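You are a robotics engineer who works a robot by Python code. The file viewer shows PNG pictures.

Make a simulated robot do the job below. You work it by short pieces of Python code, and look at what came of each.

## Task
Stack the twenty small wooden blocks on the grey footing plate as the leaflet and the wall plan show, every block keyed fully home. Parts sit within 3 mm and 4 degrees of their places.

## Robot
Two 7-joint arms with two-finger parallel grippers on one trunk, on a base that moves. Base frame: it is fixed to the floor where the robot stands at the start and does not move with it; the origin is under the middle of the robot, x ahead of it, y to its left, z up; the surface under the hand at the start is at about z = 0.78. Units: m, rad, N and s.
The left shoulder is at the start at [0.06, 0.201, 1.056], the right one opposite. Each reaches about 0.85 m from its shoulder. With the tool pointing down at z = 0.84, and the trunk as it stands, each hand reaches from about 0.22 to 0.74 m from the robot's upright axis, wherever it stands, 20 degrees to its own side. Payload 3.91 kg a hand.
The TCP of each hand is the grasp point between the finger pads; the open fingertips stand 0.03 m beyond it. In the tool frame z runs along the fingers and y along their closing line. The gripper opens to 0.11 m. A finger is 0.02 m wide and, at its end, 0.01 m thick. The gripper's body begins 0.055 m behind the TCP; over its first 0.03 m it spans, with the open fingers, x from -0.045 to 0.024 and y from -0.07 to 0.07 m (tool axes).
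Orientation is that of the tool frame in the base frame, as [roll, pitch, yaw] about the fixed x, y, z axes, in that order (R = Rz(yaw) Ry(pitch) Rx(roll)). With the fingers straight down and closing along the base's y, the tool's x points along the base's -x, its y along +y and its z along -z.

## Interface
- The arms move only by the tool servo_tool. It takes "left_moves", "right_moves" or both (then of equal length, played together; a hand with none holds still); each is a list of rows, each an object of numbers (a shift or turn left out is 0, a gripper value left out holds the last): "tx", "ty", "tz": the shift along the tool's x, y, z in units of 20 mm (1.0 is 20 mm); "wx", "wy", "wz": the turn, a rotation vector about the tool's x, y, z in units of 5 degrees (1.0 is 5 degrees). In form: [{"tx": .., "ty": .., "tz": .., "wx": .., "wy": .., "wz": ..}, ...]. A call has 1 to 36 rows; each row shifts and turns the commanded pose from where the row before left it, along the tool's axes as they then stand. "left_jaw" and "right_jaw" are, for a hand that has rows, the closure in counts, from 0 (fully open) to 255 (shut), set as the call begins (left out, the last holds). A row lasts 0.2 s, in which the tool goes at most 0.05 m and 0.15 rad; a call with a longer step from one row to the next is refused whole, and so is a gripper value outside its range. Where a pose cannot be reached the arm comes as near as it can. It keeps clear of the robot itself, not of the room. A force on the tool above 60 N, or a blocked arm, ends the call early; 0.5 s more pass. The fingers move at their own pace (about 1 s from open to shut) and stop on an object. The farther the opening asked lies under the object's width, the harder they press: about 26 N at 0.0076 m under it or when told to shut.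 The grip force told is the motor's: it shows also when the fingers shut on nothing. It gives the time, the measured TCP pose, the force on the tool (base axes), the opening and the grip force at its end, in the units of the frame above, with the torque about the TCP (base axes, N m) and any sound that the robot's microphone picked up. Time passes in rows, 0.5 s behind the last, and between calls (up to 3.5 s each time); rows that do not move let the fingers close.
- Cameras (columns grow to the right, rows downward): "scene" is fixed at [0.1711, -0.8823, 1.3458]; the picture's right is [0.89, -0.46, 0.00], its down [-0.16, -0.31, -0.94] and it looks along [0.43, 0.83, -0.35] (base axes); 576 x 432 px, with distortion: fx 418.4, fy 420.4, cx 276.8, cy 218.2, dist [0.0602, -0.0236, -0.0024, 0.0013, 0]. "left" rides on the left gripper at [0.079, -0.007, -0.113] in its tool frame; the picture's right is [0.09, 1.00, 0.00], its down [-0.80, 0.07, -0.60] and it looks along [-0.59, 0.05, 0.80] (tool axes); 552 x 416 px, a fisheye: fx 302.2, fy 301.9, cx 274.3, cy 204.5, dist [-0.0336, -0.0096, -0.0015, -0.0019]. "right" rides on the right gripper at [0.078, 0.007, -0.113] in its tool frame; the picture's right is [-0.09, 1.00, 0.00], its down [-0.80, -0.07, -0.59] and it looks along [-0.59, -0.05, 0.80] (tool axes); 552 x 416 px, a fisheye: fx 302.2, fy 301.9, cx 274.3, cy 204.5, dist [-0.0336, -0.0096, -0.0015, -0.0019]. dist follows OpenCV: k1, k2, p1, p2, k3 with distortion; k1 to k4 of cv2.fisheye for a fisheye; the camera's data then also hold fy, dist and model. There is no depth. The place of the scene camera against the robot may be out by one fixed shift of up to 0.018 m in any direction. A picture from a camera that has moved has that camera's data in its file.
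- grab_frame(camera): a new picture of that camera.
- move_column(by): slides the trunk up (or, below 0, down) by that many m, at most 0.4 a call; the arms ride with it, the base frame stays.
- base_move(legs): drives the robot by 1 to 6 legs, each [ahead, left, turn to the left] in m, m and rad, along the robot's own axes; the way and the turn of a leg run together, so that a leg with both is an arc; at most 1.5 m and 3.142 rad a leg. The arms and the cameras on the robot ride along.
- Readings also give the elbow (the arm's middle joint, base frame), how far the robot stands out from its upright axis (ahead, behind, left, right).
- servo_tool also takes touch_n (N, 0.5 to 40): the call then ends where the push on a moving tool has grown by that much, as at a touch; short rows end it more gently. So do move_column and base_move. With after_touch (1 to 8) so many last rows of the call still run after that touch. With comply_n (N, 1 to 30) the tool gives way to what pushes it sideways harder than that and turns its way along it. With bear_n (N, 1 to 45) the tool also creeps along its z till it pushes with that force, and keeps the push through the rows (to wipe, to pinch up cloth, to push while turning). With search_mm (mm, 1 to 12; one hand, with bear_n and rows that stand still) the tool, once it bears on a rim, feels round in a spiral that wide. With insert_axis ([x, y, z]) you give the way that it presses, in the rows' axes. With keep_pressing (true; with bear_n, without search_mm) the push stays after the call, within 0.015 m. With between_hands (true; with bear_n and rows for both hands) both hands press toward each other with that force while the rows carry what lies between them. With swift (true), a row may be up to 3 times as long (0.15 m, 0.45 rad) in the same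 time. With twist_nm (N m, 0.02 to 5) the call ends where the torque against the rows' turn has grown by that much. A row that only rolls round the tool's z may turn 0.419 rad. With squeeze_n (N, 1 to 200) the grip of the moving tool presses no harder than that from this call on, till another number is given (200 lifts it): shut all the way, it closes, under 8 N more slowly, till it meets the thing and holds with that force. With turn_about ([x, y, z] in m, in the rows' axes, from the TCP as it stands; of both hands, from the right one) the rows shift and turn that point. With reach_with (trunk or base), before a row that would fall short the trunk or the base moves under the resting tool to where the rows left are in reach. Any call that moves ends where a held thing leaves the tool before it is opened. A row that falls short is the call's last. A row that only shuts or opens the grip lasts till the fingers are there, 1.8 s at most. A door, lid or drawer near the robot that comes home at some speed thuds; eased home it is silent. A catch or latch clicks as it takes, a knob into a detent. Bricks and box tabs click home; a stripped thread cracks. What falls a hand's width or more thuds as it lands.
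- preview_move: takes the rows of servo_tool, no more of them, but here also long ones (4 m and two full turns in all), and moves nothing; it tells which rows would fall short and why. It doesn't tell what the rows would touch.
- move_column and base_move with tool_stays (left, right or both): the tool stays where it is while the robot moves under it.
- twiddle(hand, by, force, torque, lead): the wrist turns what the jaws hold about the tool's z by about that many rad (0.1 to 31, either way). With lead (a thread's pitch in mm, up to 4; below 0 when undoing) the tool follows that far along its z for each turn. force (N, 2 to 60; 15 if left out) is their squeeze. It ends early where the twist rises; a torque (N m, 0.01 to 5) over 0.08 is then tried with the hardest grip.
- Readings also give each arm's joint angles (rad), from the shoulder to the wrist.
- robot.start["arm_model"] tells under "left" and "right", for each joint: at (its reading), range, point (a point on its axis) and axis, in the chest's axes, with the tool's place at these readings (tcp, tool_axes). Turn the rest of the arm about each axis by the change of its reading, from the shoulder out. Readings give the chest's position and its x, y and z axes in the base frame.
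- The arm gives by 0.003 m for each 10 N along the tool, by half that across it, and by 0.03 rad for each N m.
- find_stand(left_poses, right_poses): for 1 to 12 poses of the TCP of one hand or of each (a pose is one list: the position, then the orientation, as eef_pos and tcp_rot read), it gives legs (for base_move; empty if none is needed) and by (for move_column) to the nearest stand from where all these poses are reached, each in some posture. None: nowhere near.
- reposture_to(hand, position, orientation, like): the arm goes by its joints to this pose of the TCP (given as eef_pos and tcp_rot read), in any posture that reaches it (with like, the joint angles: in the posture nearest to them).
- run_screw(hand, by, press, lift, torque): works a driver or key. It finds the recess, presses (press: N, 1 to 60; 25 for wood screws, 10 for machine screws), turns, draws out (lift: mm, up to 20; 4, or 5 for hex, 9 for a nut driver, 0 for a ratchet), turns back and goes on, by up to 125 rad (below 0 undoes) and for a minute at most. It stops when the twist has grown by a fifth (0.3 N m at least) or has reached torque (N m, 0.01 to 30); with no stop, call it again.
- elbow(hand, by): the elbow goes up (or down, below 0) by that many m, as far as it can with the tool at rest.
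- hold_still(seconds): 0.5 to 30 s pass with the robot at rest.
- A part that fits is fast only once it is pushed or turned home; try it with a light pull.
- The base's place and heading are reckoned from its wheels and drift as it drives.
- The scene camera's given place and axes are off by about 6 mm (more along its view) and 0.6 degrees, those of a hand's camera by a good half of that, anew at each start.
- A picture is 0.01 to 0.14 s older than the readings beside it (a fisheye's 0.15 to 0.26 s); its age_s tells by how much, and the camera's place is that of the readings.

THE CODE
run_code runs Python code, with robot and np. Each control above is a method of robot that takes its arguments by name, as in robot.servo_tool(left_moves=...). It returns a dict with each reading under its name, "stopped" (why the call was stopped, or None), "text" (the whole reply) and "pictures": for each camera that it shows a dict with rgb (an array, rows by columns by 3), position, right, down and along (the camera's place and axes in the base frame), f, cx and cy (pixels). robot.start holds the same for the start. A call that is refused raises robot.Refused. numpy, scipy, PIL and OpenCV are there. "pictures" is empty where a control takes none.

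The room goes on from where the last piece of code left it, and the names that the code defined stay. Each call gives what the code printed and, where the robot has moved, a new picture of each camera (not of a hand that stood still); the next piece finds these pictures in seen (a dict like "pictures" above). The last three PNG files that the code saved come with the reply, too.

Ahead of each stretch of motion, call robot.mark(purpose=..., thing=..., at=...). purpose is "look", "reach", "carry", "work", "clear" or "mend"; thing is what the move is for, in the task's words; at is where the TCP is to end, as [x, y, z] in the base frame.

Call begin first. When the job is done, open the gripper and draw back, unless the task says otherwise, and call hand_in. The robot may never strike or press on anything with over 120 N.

Request:
begin()

```text
The code runs in /workdir/runs/start0.
t: 0.0
left_eef_pos: [0.4086, 0.176, 1.0652]
left_tcp_rot: [-3.14, -0.002, 3.141]
left_wrist_force: [-0.4, -0.4, -0.5]
left_moment: [-0.03, 0.03, -0.04]
left_grip_width: 0.1102
left_gripper_force: 0.0
left_joint angles: [-0.271, 0.237, 0.003, 1.778, -0.358, 1.244, 0.412]
left_elbow: [0.1373, 0.2965, 1.373]
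right_eef_pos: [0.4084, -0.1808, 1.0963]
right_tcp_rot: [3.141, 0.001, 3.141]
right_wrist_force: [-0.4, -1.4, -0.8]
right_moment: [-0.02, 0.0, 0.02]
right_grip_width: 0.1098
right_gripper_force: 0.1
right_joint angles: [-0.157, 0.206, 0.157, 1.721, -0.374, 1.346, 0.422]
right_elbow: [0.1264, -0.306, 1.3707]
trunk travel left (down, up): [-0.5, 0.09]
robot x, y, heading: [-0.0035, -0.0033, 0.001]
stands out: [0.459, 0.287, 0.363, 0.376]
chest position: [0.0005, -0.0008, 1.0556]
chest axes: [[1.0, 0.0, -0.0015], [0.0, 1.0, 0.0], [0.0015, 0.0, 1.0]]
at 0 s; pictures: scene, right, left
```

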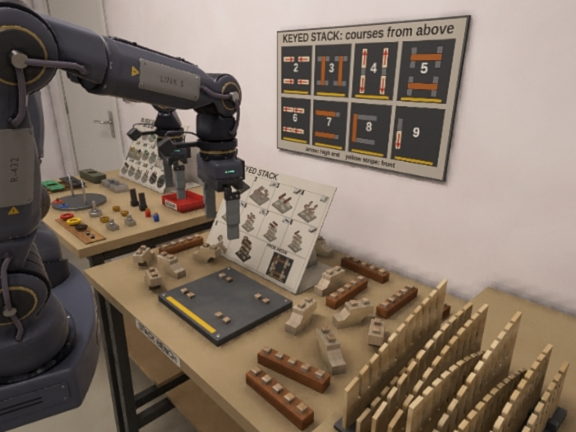

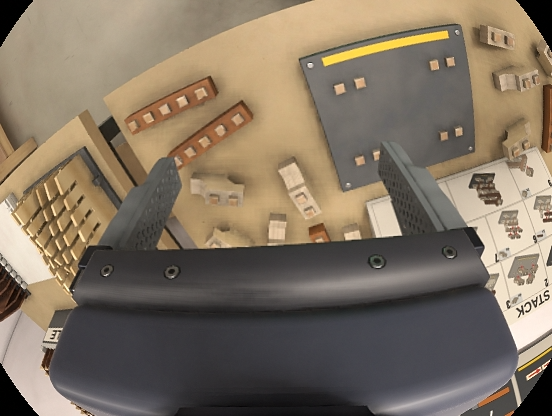

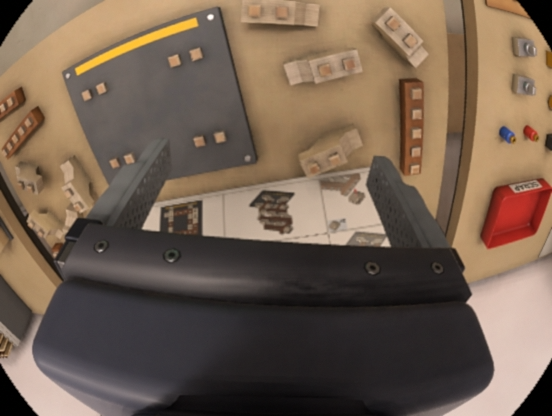

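```python
import cv2, os
from PIL import Image
print(robot.start.keys())
for k,v in robot.start['pictures'].items():
    print(k,{a:(b if a!='rgb' else b.shape) for a,b in v.items()})
print(robot.start['arm_model'])
print(robot.start['text'])
def save(img,name,box=None,s=3):
    if isinstance(img,dict): img=img['rgb']
    im=np.asarray(img)
    if box: im=im[box[1]:box[3],box[0]:box[2]]
    im=cv2.resize(im,None,fx=s,fy=s,interpolation=cv2.INTER_CUBIC)
    Image.fromarray(im).save(name)
P0=robot.start['pictures']
save(P0['scene'],'a.png',(265,5,485,190),6)
save(P0['scene'],'b.png',(190,150,360,305),7)
save(P0['scene'],'c.png',(110,215,460,432),4)
```

```text
dict_keys(['stopped', 'text', 't', 'left_eef_pos', 'left_tcp_rot', 'left_wrist_force', 'left_moment', 'left_grip_width', 'left_gripper_force', 'left_joint angles', 'left_elbow', 'right_eef_pos', 'right_tcp_rot', 'right_wrist_force', 'right_moment', 'right_grip_width', 'right_gripper_force', 'right_joint angles', 'right_elbow', 'trunk travel left (down, up)', 'robot x, y, heading', 'stands out', 'chest position', 'chest axes', 'pictures', 'arm_model'])
scene {'position': array([ 0.1711, -0.8823,  1.3458]), 'right': array([ 0.8889, -0.4581,  0.    ]), 'down': array([-0.1617, -0.3138, -0.9356]), 'along': array([ 0.4287,  0.8316, -0.353 ]), 'f': 418.4, 'cx': 276.8, 'cy': 218.2, 'fy': 420.4, 'dist': array([ 0.0602, -0.0236, -0.0024,  0.0013,  0.    ]), 'model': 'radial', 'age_s': 0.084, 'rgb': (432, 576, 3)}
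right {'position': array([ 0.3292, -0.1737,  1.2078]), 'right': array([8.90e-02, 9.96e-01, 4.00e-04]), 'down': array([ 0.8012, -0.0719,  0.594 ]), 'along': array([ 0.5917, -0.0525, -0.8044]), 'f': 302.2, 'cx': 274.3, 'cy': 204.5, 'fy': 301.9, 'dist': array([-0.0336, -0.0096, -0.0015, -0.0019]), 'model': 'fisheye', 'age_s': 0.187, 'rgb': (416, 552, 3)}
left {'position': array([0.3314, 0.1696, 1.179 ]), 'right': array([-8.94e-02,  9.96e-01,  3.00e-04]), 'down': array([0.8018, 0.0718, 0.5932]), 'along': array([ 0.5909,  0.0532, -0.805 ]), 'f': 302.2, 'cx': 274.3, 'cy': 204.5, 'fy': 301.9, 'dist': array([-0.0336, -0.0096, -0.0015, -0.0019]), 'model': 'fisheye', 'age_s': 0.167, 'rgb': (416, 552, 3)}
{'left': {'at': [-0.27122, 0.23771, 0.00436, 1.77779, -0.35692, 1.24477, 0.41103], 'range': [[-2.25147, 2.25147], [-1.46608, 2.05949], [-2.56563, 2.56563], [0.03491, 2.6529], [-2.86234, 2.86234], [-2.00713, 2.00713], [-3.00197, 3.00197]], 'point': [[0.0587, 0.1462, -0.1509], [0.0584, 0.2014, 0.0003], [0.0813, 0.2292, 0.0951], [0.1347, 0.294, 0.3163], [0.2214, 0.2563, 0.2845], [0.4058, 0.1759, 0.2169], [0.406, 0.1759, 0.1469]], 'axis': [[-0.0014, 0.3429, 0.9394], [0.2684, 0.905, -0.33], [-0.2256, -0.274, -0.9349], [0.2724, 0.9036, -0.3306], [-0.8691, 0.3785, 0.3185], [0.3996, 0.9167, 0.0007], [-0.002, 0.0001, 1.0]], 'slides': [False, False, False, False, False, False, False], 'tcp': [0.4062, 0.1759, 0.0119], 'tool_axes': [[-1.0, -0.0001, -0.002], [-0.0001, 1.0, -0.0001], [0.002, -0.0001, -1.0]]}, 'right': {'at': [-0.1576, 0.20543, 0.15725, 1.72142, -0.37437, 1.3453, 0.42185], 'range': [[-2.25147, 2.25147], [-1.46608, 2.05949], [-2.56563, 2.56563], [0.03491, 2.6529], [-2.86234, 2.86234], [-2.00713, 2.00713], [-3.00197, 3.00197]], 'point': [[0.0587, -0.1462, -0.1509], [0.0584, -0.2014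, 0.0003], [0.0787, -0.2324, 0.0947], [0.126, -0.3047, 0.315], [0.2149, -0.2649, 0.2928], [0.4037, -0.1803, 0.2458], [0.4039, -0.1803, 0.1758]], 'axis': [[0.0014, 0.3429, -0.9394], [-0.1574, 0.9277, 0.3384], [0.2, -0.3056, 0.9309], [-0.3069, 0.8828, 0.3557], [0.8899, 0.3986, -0.2216], [-0.409, 0.9125, -0.0009], [0.0021, 0.0, -1.0]], 'slides': [False, False, False, False, False, False, False], 'tcp': [0.4041, -0.1803, 0.0408], 'tool_axes': [[-1.0, 0.0005, -0.0021], [0.0005, 1.0, 0.0], [0.0021, 0.0, -1.0]]}}
t: 0.0
left_eef_pos: [0.4086, 0.176, 1.0652]
left_tcp_rot: [-3.14, -0.002, 3.141]
left_wrist_force: [-0.4, -0.4, -0.5]
left_moment: [-0.03, 0.03, -0.04]
left_grip_width: 0.1102
left_gripper_force: 0.0
left_joint angles: [-0.271, 0.237, 0.003, 1.778, -0.358, 1.244, 0.412]
left_elbow: [0.1373, 0.2965, 1.373]
right_eef_pos: [0.4084, -0.1808, 1.0963]
right_tcp_rot: [3.141, 0.001, 3.141]
right_wrist_force: [-0.4, -1.4, -0.8]
right_moment: [-0.02, 0.0, 0.02]
right_grip_width: 0.1098
right_gripper_force: 0.1
right_joint angles: [-0.157, 0.206, 0.157, 1.721, -0.374, 1.346, 0.422]
right_elbow: [0.1264, -0.306, 1.3707]
trunk travel left (down, up): [-0.5, 0.09]
robot x, y, heading: [-0.0035, -0.0033, 0.001]
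stands out: [0.459, 0.287, 0.363, 0.376]
chest position: [0.0005, -0.0008, 1.0556]
chest axes: [[1.0, 0.0, -0.0015], [0.0, 1.0, 0.0], [0.0015, 0.0, 1.0]]
at 0 s; pictures: a.png, b.png, c.png
```

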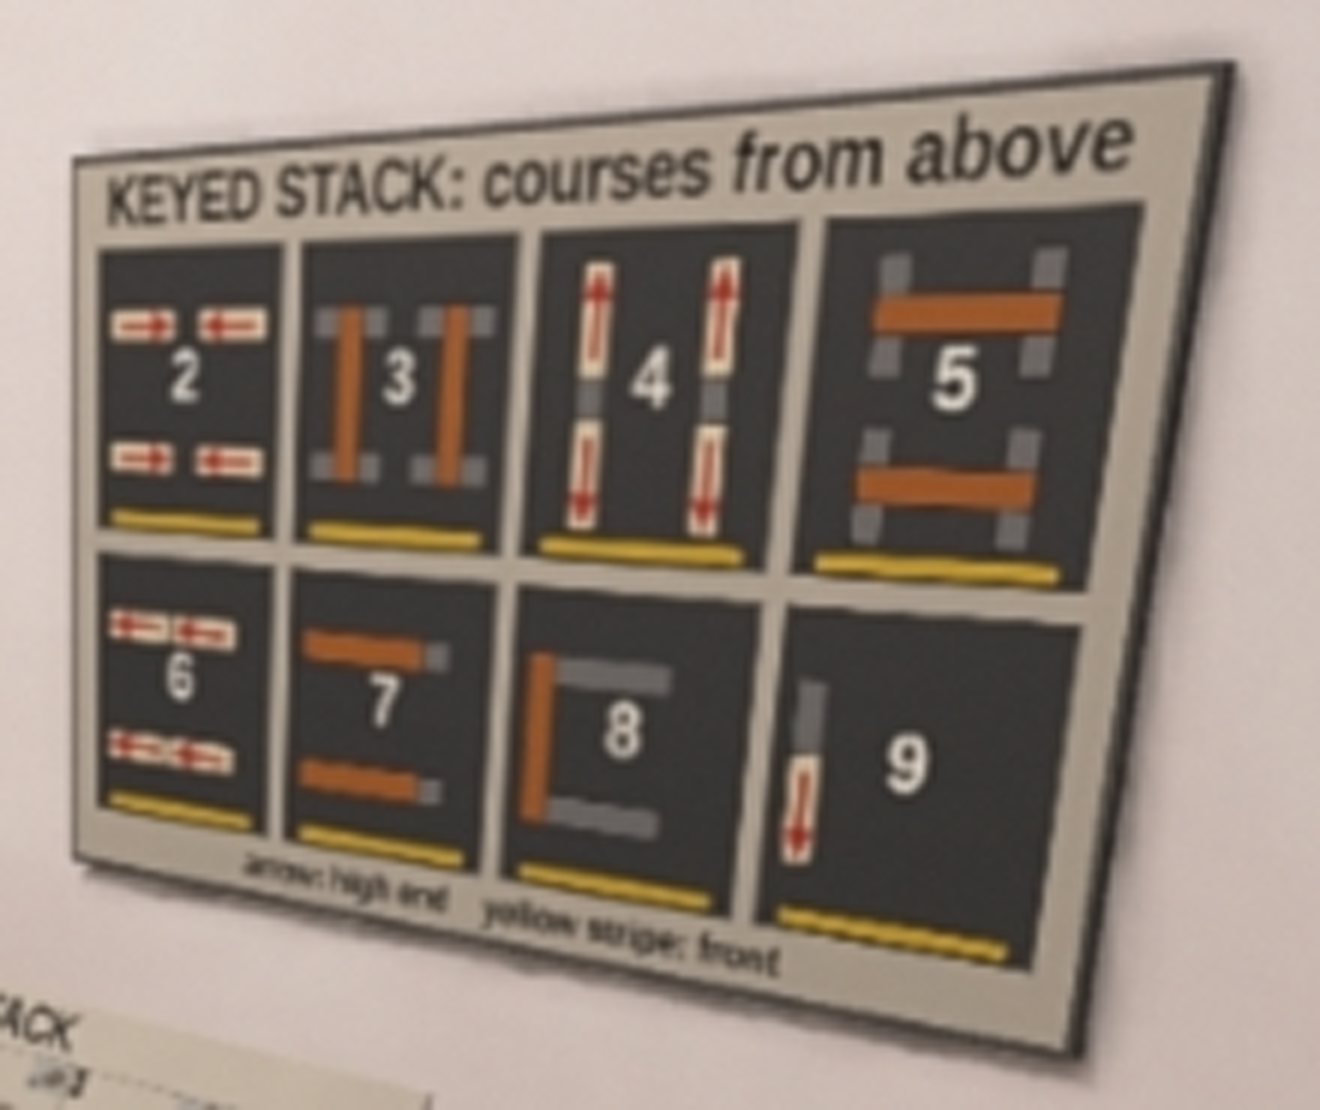

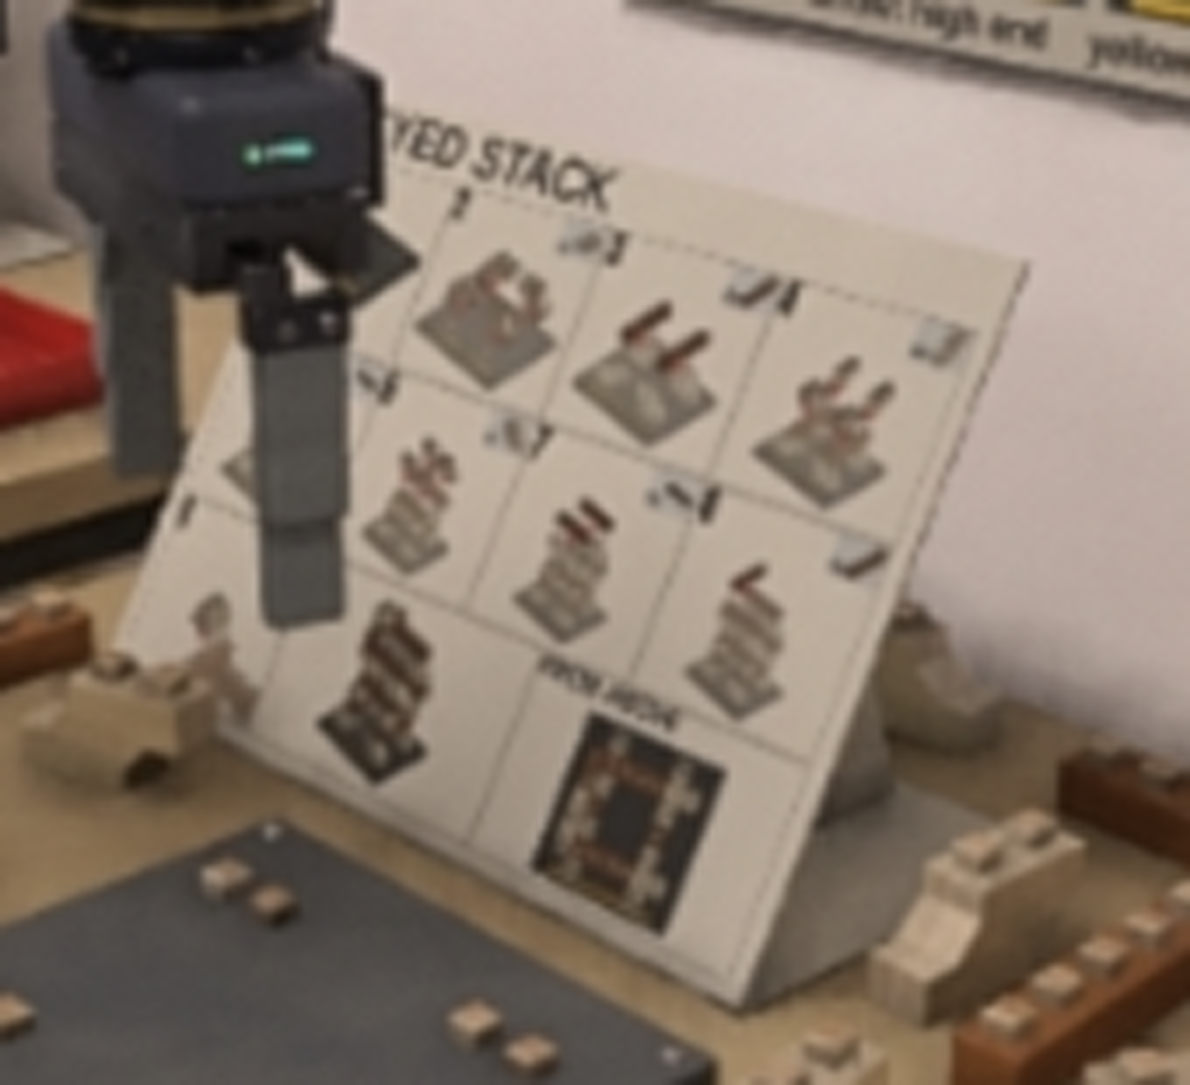

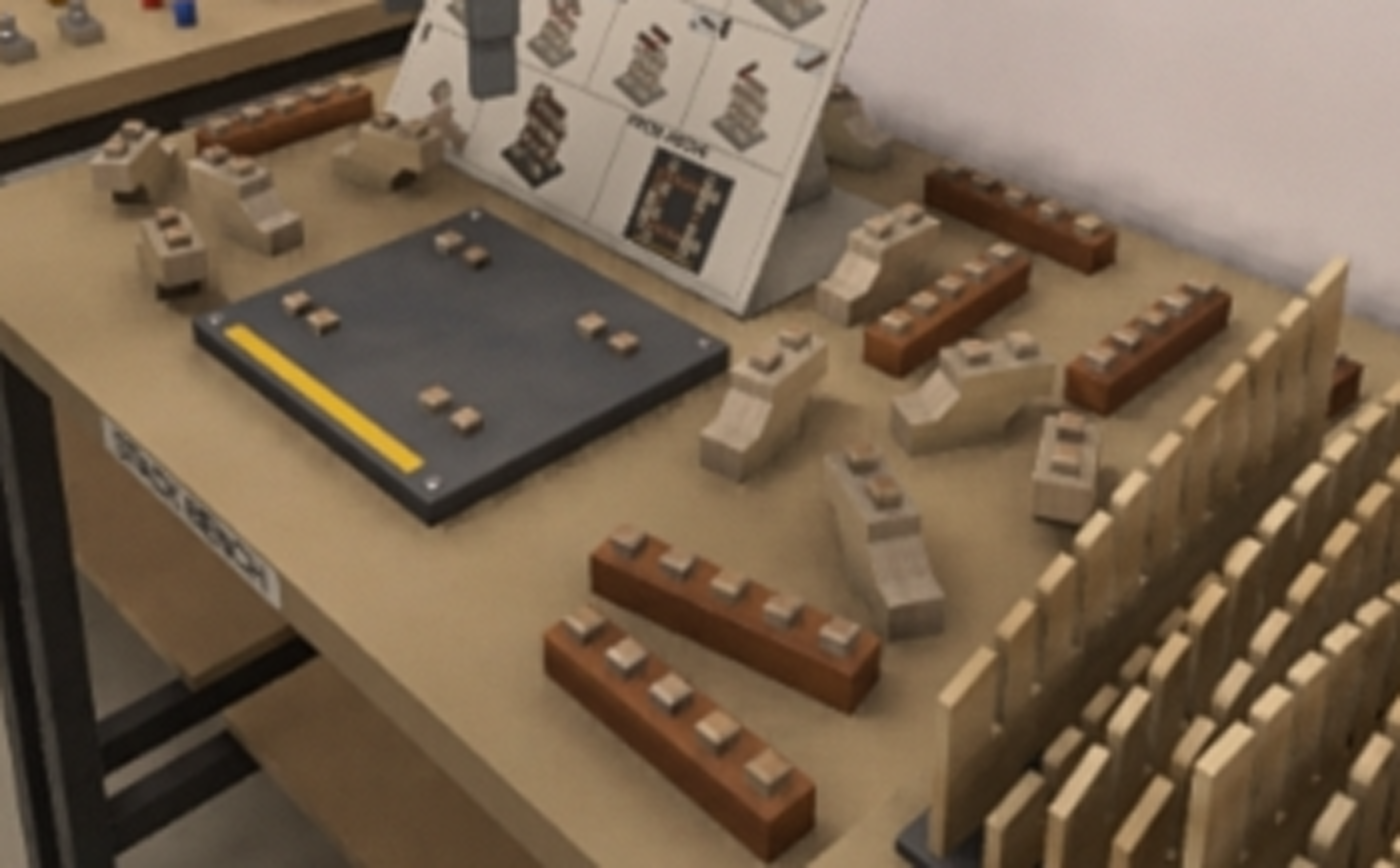

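```python
save(P0['left'],'a.png',(0,0,552,280),3)
save(P0['right'],'b.png',(60,0,552,330),3)
# rectify plan
im=P0['scene']['rgb']
src=np.float32([[75/6+265,158/6+5],[1222/6+265,64/6+5],[1075/6+265,1055/6+5],[75/6+265,860/6+5]])-0.5
dst=np.float32([[0,0],[1500,0],[1500,1050],[0,1050]])
H=cv2.getPerspectiveTransform(src,dst)
Image.fromarray(cv2.warpPerspective(im,H,(1500,1050),flags=cv2.INTER_CUBIC)).save('c.png')
```

```text
at 0 s; pictures: a.png, b.png, c.png
```

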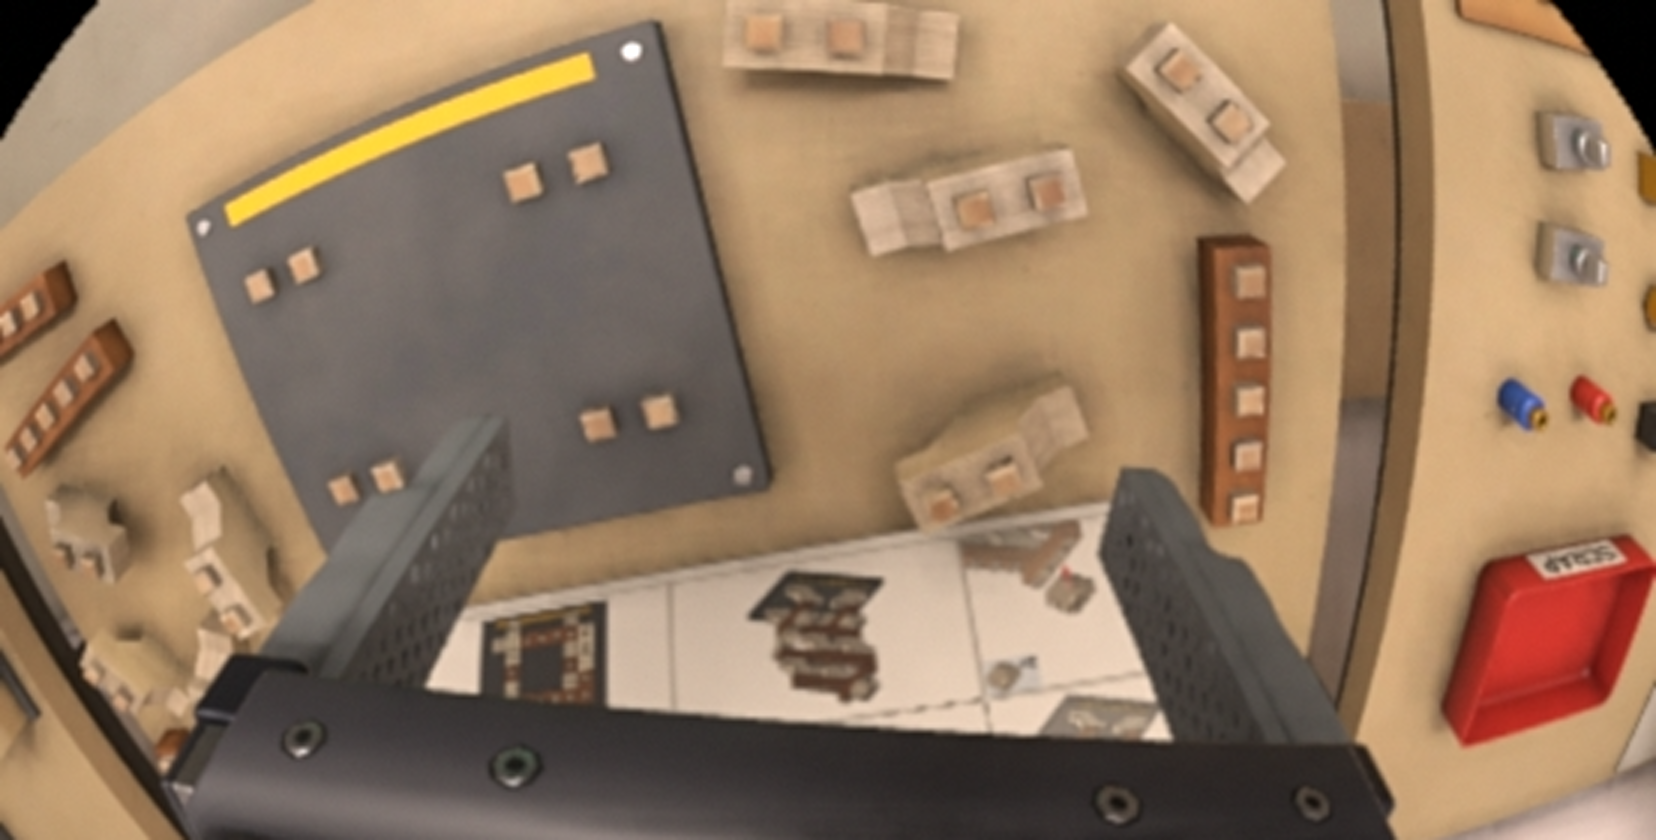

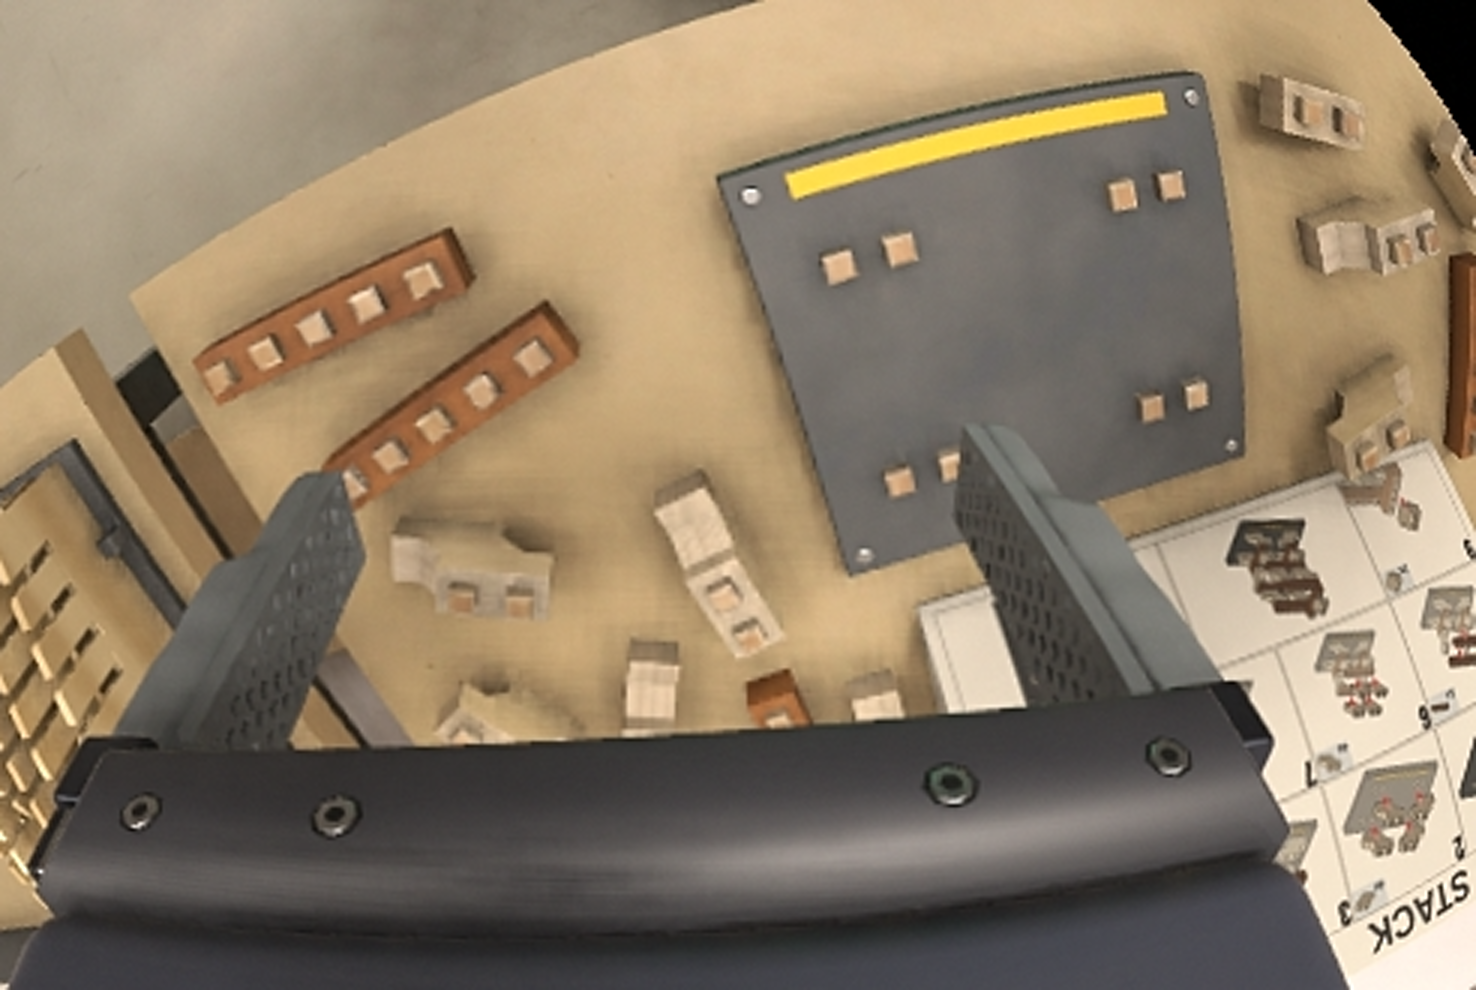

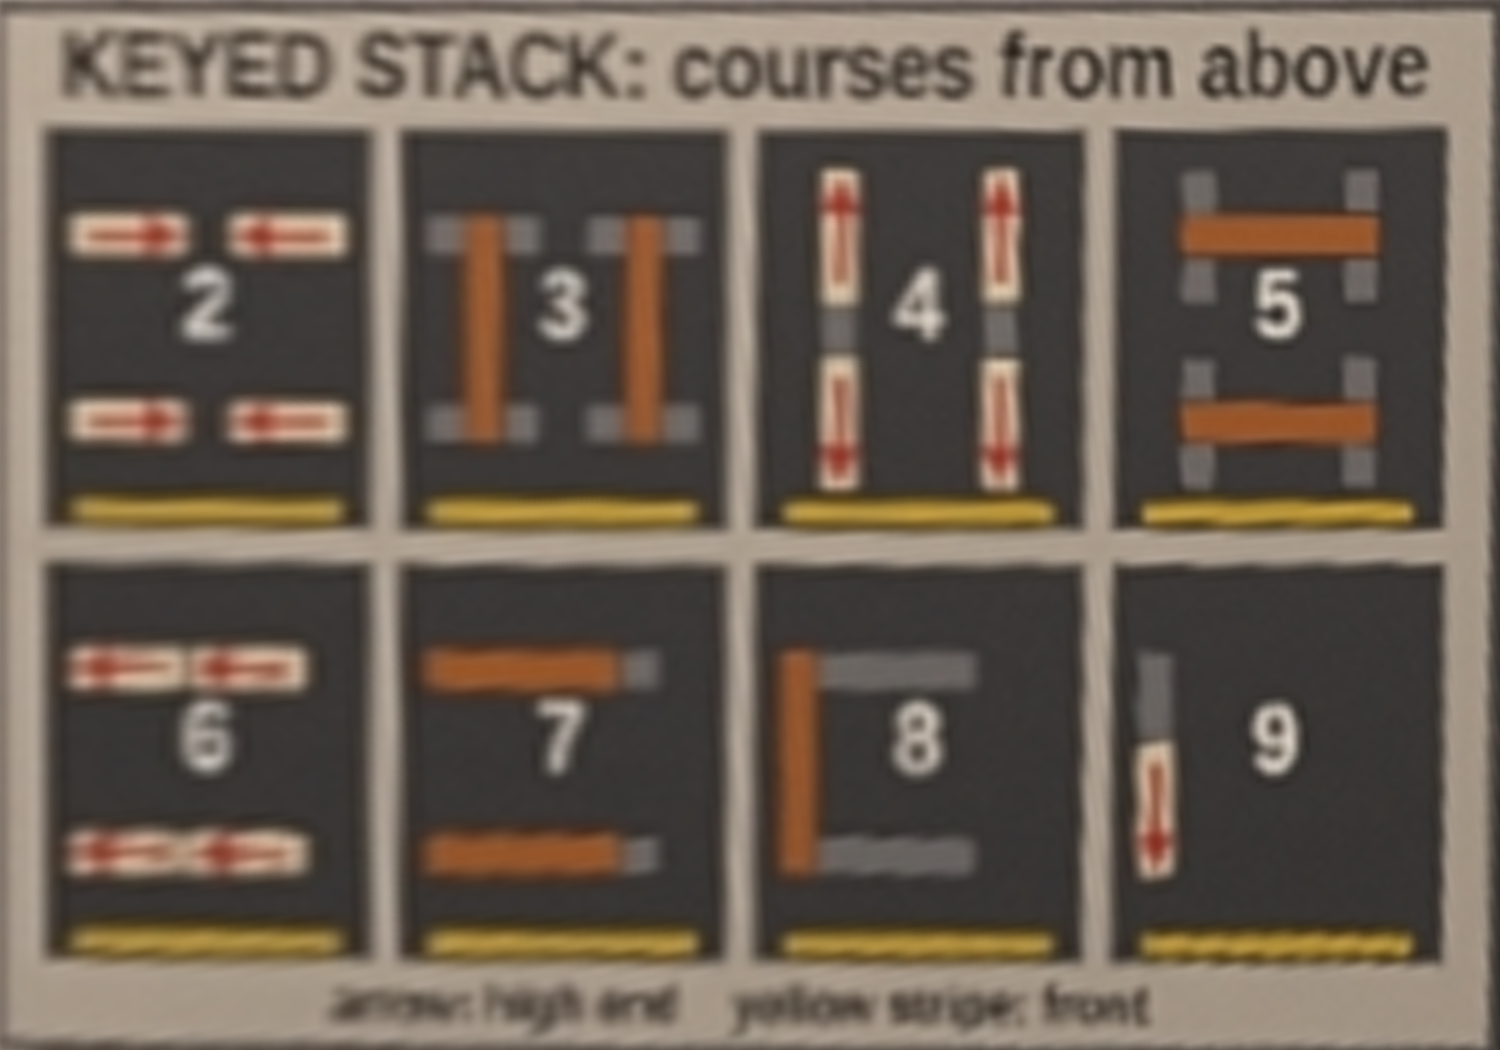

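```python
from scipy.spatial.transform import Rotation as Rot
from scipy.optimize import least_squares
def camR(c):
    R=np.array([c['right'],c['down'],c['along']],float).T
    u,s,vt=np.linalg.svd(R); return u@vt
def proj(c,P):
    P=np.asarray(P,float); sh=P.shape[:-1]; P=P.reshape(-1,3)
    q=(P-c['position'])@camR(c)
    d=c['dist']
    if c['model']=='fisheye':
        r=np.hypot(q[:,0],q[:,1])+1e-12; th=np.arctan2(r,q[:,2]); th=np.minimum(th,1.45)
        td=th*(1+d[0]*th**2+d[1]*th**4+d[2]*th**6+d[3]*th**8)
        x=q[:,0]/r*td; y=q[:,1]/r*td
    else:
        z=np.maximum(q[:,2],1e-3); x0=np.clip(q[:,0]/z,-1.3,1.3); y0=np.clip(q[:,1]/z,-1.3,1.3); r2=x0**2+y0**2
        k=1+d[0]*r2+d[1]*r2**2+d[4]*r2**3
        x=x0*k+2*d[2]*x0*y0+d[3]*(r2+2*x0**2); y=y0*k+d[2]*(r2+2*y0**2)+2*d[3]*x0*y0
    return np.stack([x*c['f']+c['cx'],y*c['fy']+c['cy']],-1).reshape(sh+(2,))
def ray(c,uv):
    uv=np.asarray(uv,float).reshape(-1,2)
    K=np.array([[c['f'],0,c['cx']],[0,c['fy'],c['cy']],[0,0,1]])
    if c['model']=='fisheye':
        x=(uv[:,0]-c['cx'])/c['f']; y=(uv[:,1]-c['cy'])/c['fy']; td=np.hypot(x,y)+1e-12; th=td.copy(); d=c['dist']
        for i in range(20): th=td/(1+d[0]*th**2+d[1]*th**4+d[2]*th**6+d[3]*th**8)
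        q=np.stack([x/td*np.sin(th),y/td*np.sin(th),np.cos(th)],-1)
    else:
        n=cv2.undistortPoints(uv.reshape(-1,1,2),K,np.array(c['dist'],float)).reshape(-1,2)
        q=np.c_[n,np.ones(len(n))]; q/=np.linalg.norm(q,axis=1)[:,None]
    return q@camR(c).T
def onz(c,uv,z):
    r=ray(c,uv); t=(z-c['position'][2])/r[:,2]; return (c['position']+r*t[:,None]).squeeze()
def tri(obs):
    A=np.zeros((3,3)); b=np.zeros(3)
    for c,uv in obs:
        r=ray(c,uv)[0]; M=np.eye(3)-np.outer(r,r); A+=M; b+=M@c['position']
    p=np.linalg.solve(A,b)
    return p,[np.round(proj(c,p)-uv,1) for c,uv in obs]
def ortho(c,z,xr,yr,res=0.0007,grid=0.05):
    xs=np.arange(xr[1],xr[0],-res); ys=np.arange(yr[1],yr[0],-res)
    X,Y=np.meshgrid(xs,ys,indexing='ij')
    uv=proj(c,np.stack([X,Y,np.full_like(X,z)],-1)).astype(np.float32)
    im=cv2.remap(np.ascontiguousarray(c['rgb']),uv[...,0],uv[...,1],cv2.INTER_CUBIC)
    if grid:
        for x in np.arange(np.ceil(xr[0]/grid)*grid,xr[1],grid):
            r=int(round((xr[1]-x)/res)); cv2.putText(im,'%.2f'%x,(0,r),0,0.45,(0,0,255),1)
            for y in np.arange(np.ceil(yr[0]/grid)*grid,yr[1],grid):
                cc=int(round((yr[1]-y)/res)); cv2.drawMarker(im,(cc,r),(0,0,255),cv2.MARKER_CROSS,7,1)
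        for y in np.arange(np.ceil(yr[0]/grid)*grid,yr[1],grid):
            cc=int(round((yr[1]-y)/res)); cv2.putText(im,'%.2f'%y,(cc-15,12),0,0.45,(0,0,255),1)
    return im
def sv(im,n): Image.fromarray(im).save(n)
np.set_printoptions(precision=4,suppress=True,linewidth=150)
L0,R0,S0=P0['left'],P0['right'],P0['scene']
def l(u,v): return (np.array([u,v])+0.5)/3-0.5
def r_(u,v): return (np.array([u,v])+0.5)/3-0.5+[60,0]
def s_(u,v): return (np.array([u,v])+0.5)/4-0.5+[110,215]
pts={'screwFL':((631,50),(1190,96),(216,319)),'screwFR':((204,228),(751,195),(432,484)),'screwBL':((742,474),(1231,445),(475,214)),
'sFL3':((588,161),(1171,185),(296,299)),'sFL2':((522,182),(1123,195),(323,317)),'sFR2':((303,265),(900,248),(435,394)),'sFR3':((259,286),(839,267),(467,415)),
'sBL3':((660,412),(1196,394),(449,238)),'sBL2':((597,425),(1152,408),(475,253)),'sBR3':((342,490),(900,482),(623,339))}
for k,(a,b,c) in pts.items():
    print(k,tri([(L0,l(*a)),(R0,r_(*b))]),tri([(L0,l(*a)),(R0,r_(*b)),(S0,s_(*c))]))
sv(ortho(S0,0.78,(0.2,1.0),(-0.6,0.5),0.0008),'a.png')
sv(ortho(L0,0.78,(0.2,0.8),(-0.4,0.5),0.0007),'b.png')
sv(ortho(R0,0.78,(0.2,0.8),(-0.6,0.3),0.0007),'c.png')
```

```text
screwFL (array([0.3366, 0.0926, 0.8026]), [array([-0.1,  1.1]), array([ 0. , -0.9])]) (array([0.3392, 0.0927, 0.7868]), [array([2.4, 2.8]), array([-5.2, -0.6]), array([-2.4, -2.1])])
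screwFR (array([ 0.4014, -0.1321,  0.7991]), [array([-0. ,  0.4]), array([-0. , -0.4])]) (array([ 0.405 , -0.1373,  0.7858]), [array([2.5, 0.7]), array([-4.7,  0.7]), array([-1.8, -1.5])])
screwBL (array([0.5335, 0.1489, 0.8014]), [array([-0.1,  2. ]), array([-0.1, -1.6])]) (array([0.5417, 0.1515, 0.7856]), [array([2.2, 2. ]), array([-4.2, -1.5]), array([-1.2, -1.6])])
sFL3 (array([0.385 , 0.0781, 0.8092]), [array([-0.1,  1.4]), array([-0. , -1.2])]) (array([0.3887, 0.0779, 0.7949]), [array([2.4, 2.6]), array([-4.9, -0.8]), array([-2. , -1.8])])
sFL2 (array([0.3935, 0.0494, 0.8094]), [array([-0.1,  1.2]), array([-0. , -1.1])]) (array([0.3976, 0.0484, 0.7948]), [array([2.6, 2.4]), array([-5.2, -0.5]), array([-2.2, -1.8])])
sFR2 (array([ 0.4262, -0.0652,  0.8069]), [array([-0. ,  0.9]), array([-0.1, -0.9])]) (array([ 0.4308, -0.0687,  0.7946]), [array([2.4, 1.7]), array([-4.7,  0.2]), array([-2.1, -1.3])])
sFR3 (array([ 0.4351, -0.0941,  0.8062]), [array([-0.,  1.]), array([-0.1, -1. ])]) (array([ 0.4398, -0.0981,  0.7946]), [array([2.2, 1.7]), array([-4.4,  0.2]), array([-2.1, -1.1])])
sBL3 (array([0.4999, 0.1108, 0.8079]), [array([-0.1,  1.4]), array([-0.1, -1.1])]) (array([0.507 , 0.1119, 0.7932]), [array([2.3, 1.7]), array([-4.4, -0.9]), array([-1.4, -1.6])])
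sBL2 (array([0.5081, 0.0814, 0.8087]), [array([-0.1,  1.6]), array([-0.1, -1.4])]) (array([0.515 , 0.0817, 0.7943]), [array([2.4, 1.8]), array([-4.5, -1.2]), array([-1.3, -1.6])])
sBR3 (array([ 0.5493, -0.0616,  0.8068]), [array([-0. ,  1.2]), array([-0.1, -1.3])]) (array([ 0.5568, -0.0649,  0.7941]), [array([2.3, 1.3]), array([-4.3, -0.8]), array([-1.3, -1.3])])
at 0 s; pictures: a.png, b.png, c.png
```

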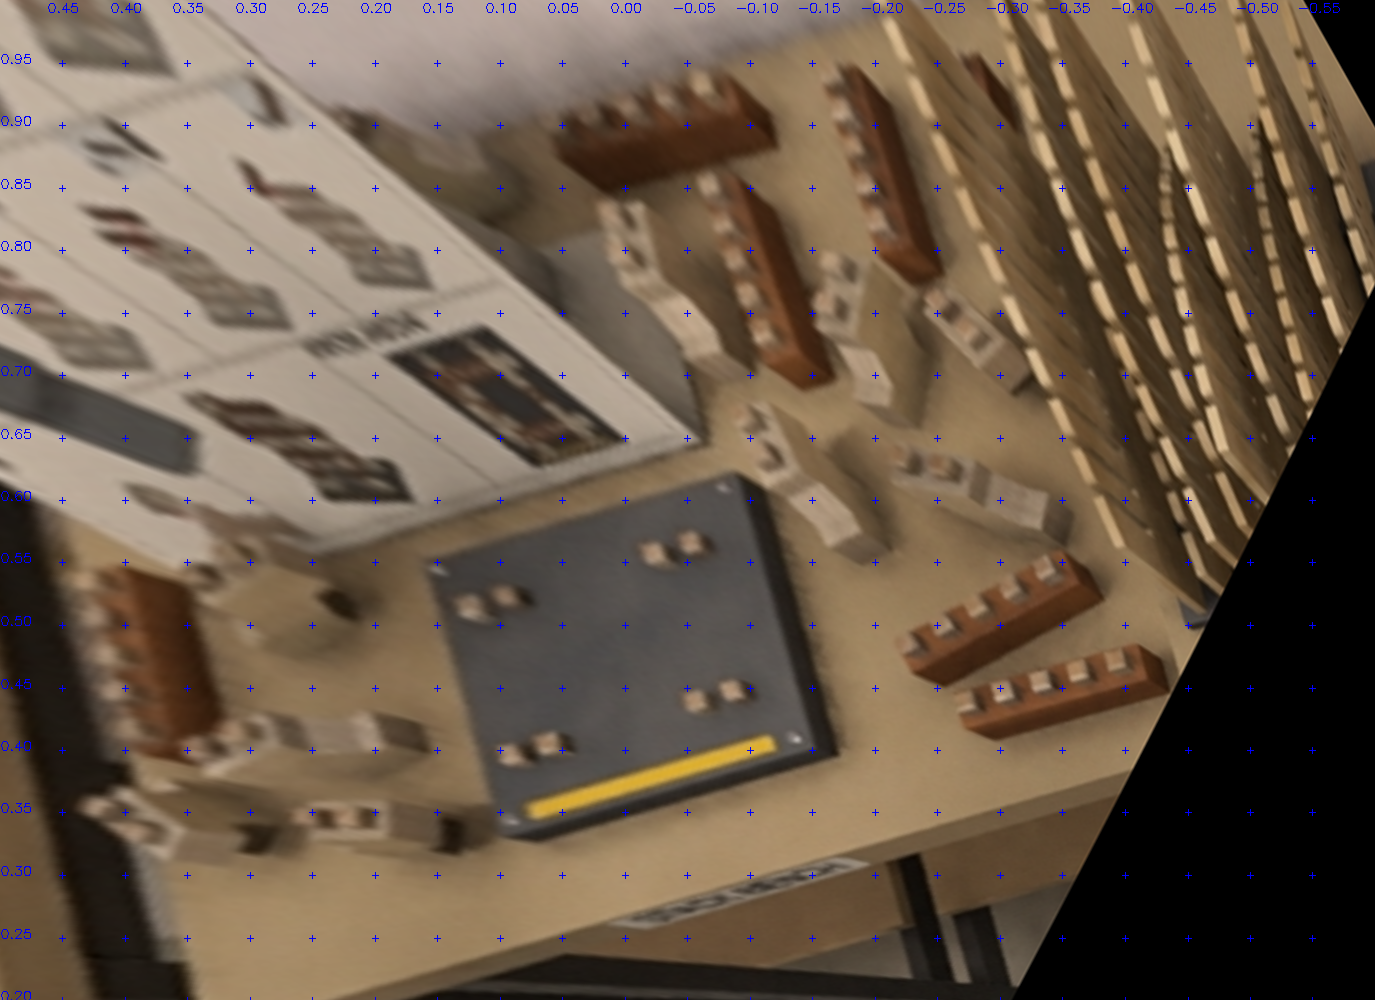

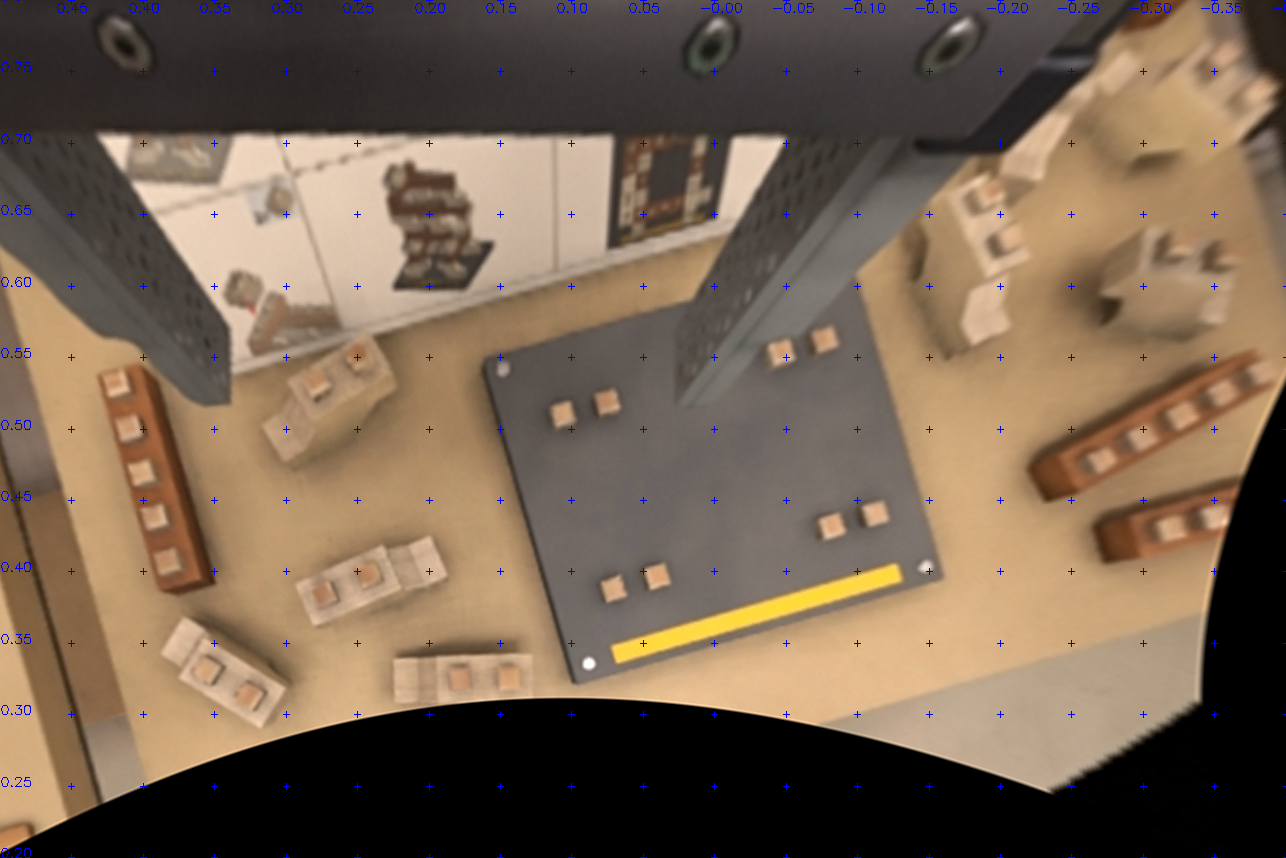

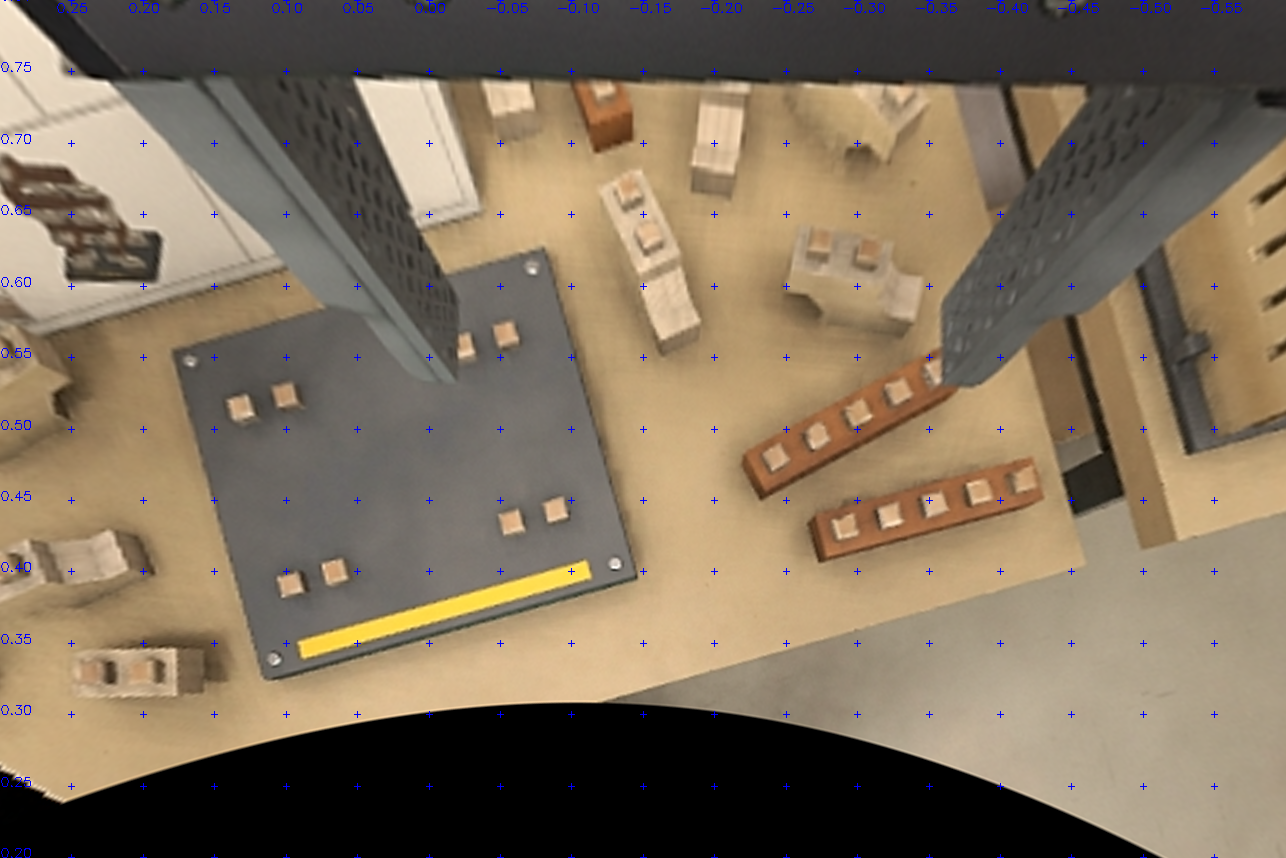

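```python
save(S0,'a.png',(0,130,290,432),4)
save(S0,'b.png',(290,215,576,432),5)
save(R0,'c.png',(380,120,552,416),4)
print([m for m in dir(robot) if not m.startswith('_')])
import time
```

```text
['Refused', 'start']
at 0 s; pictures: a.png, b.png, c.png
```

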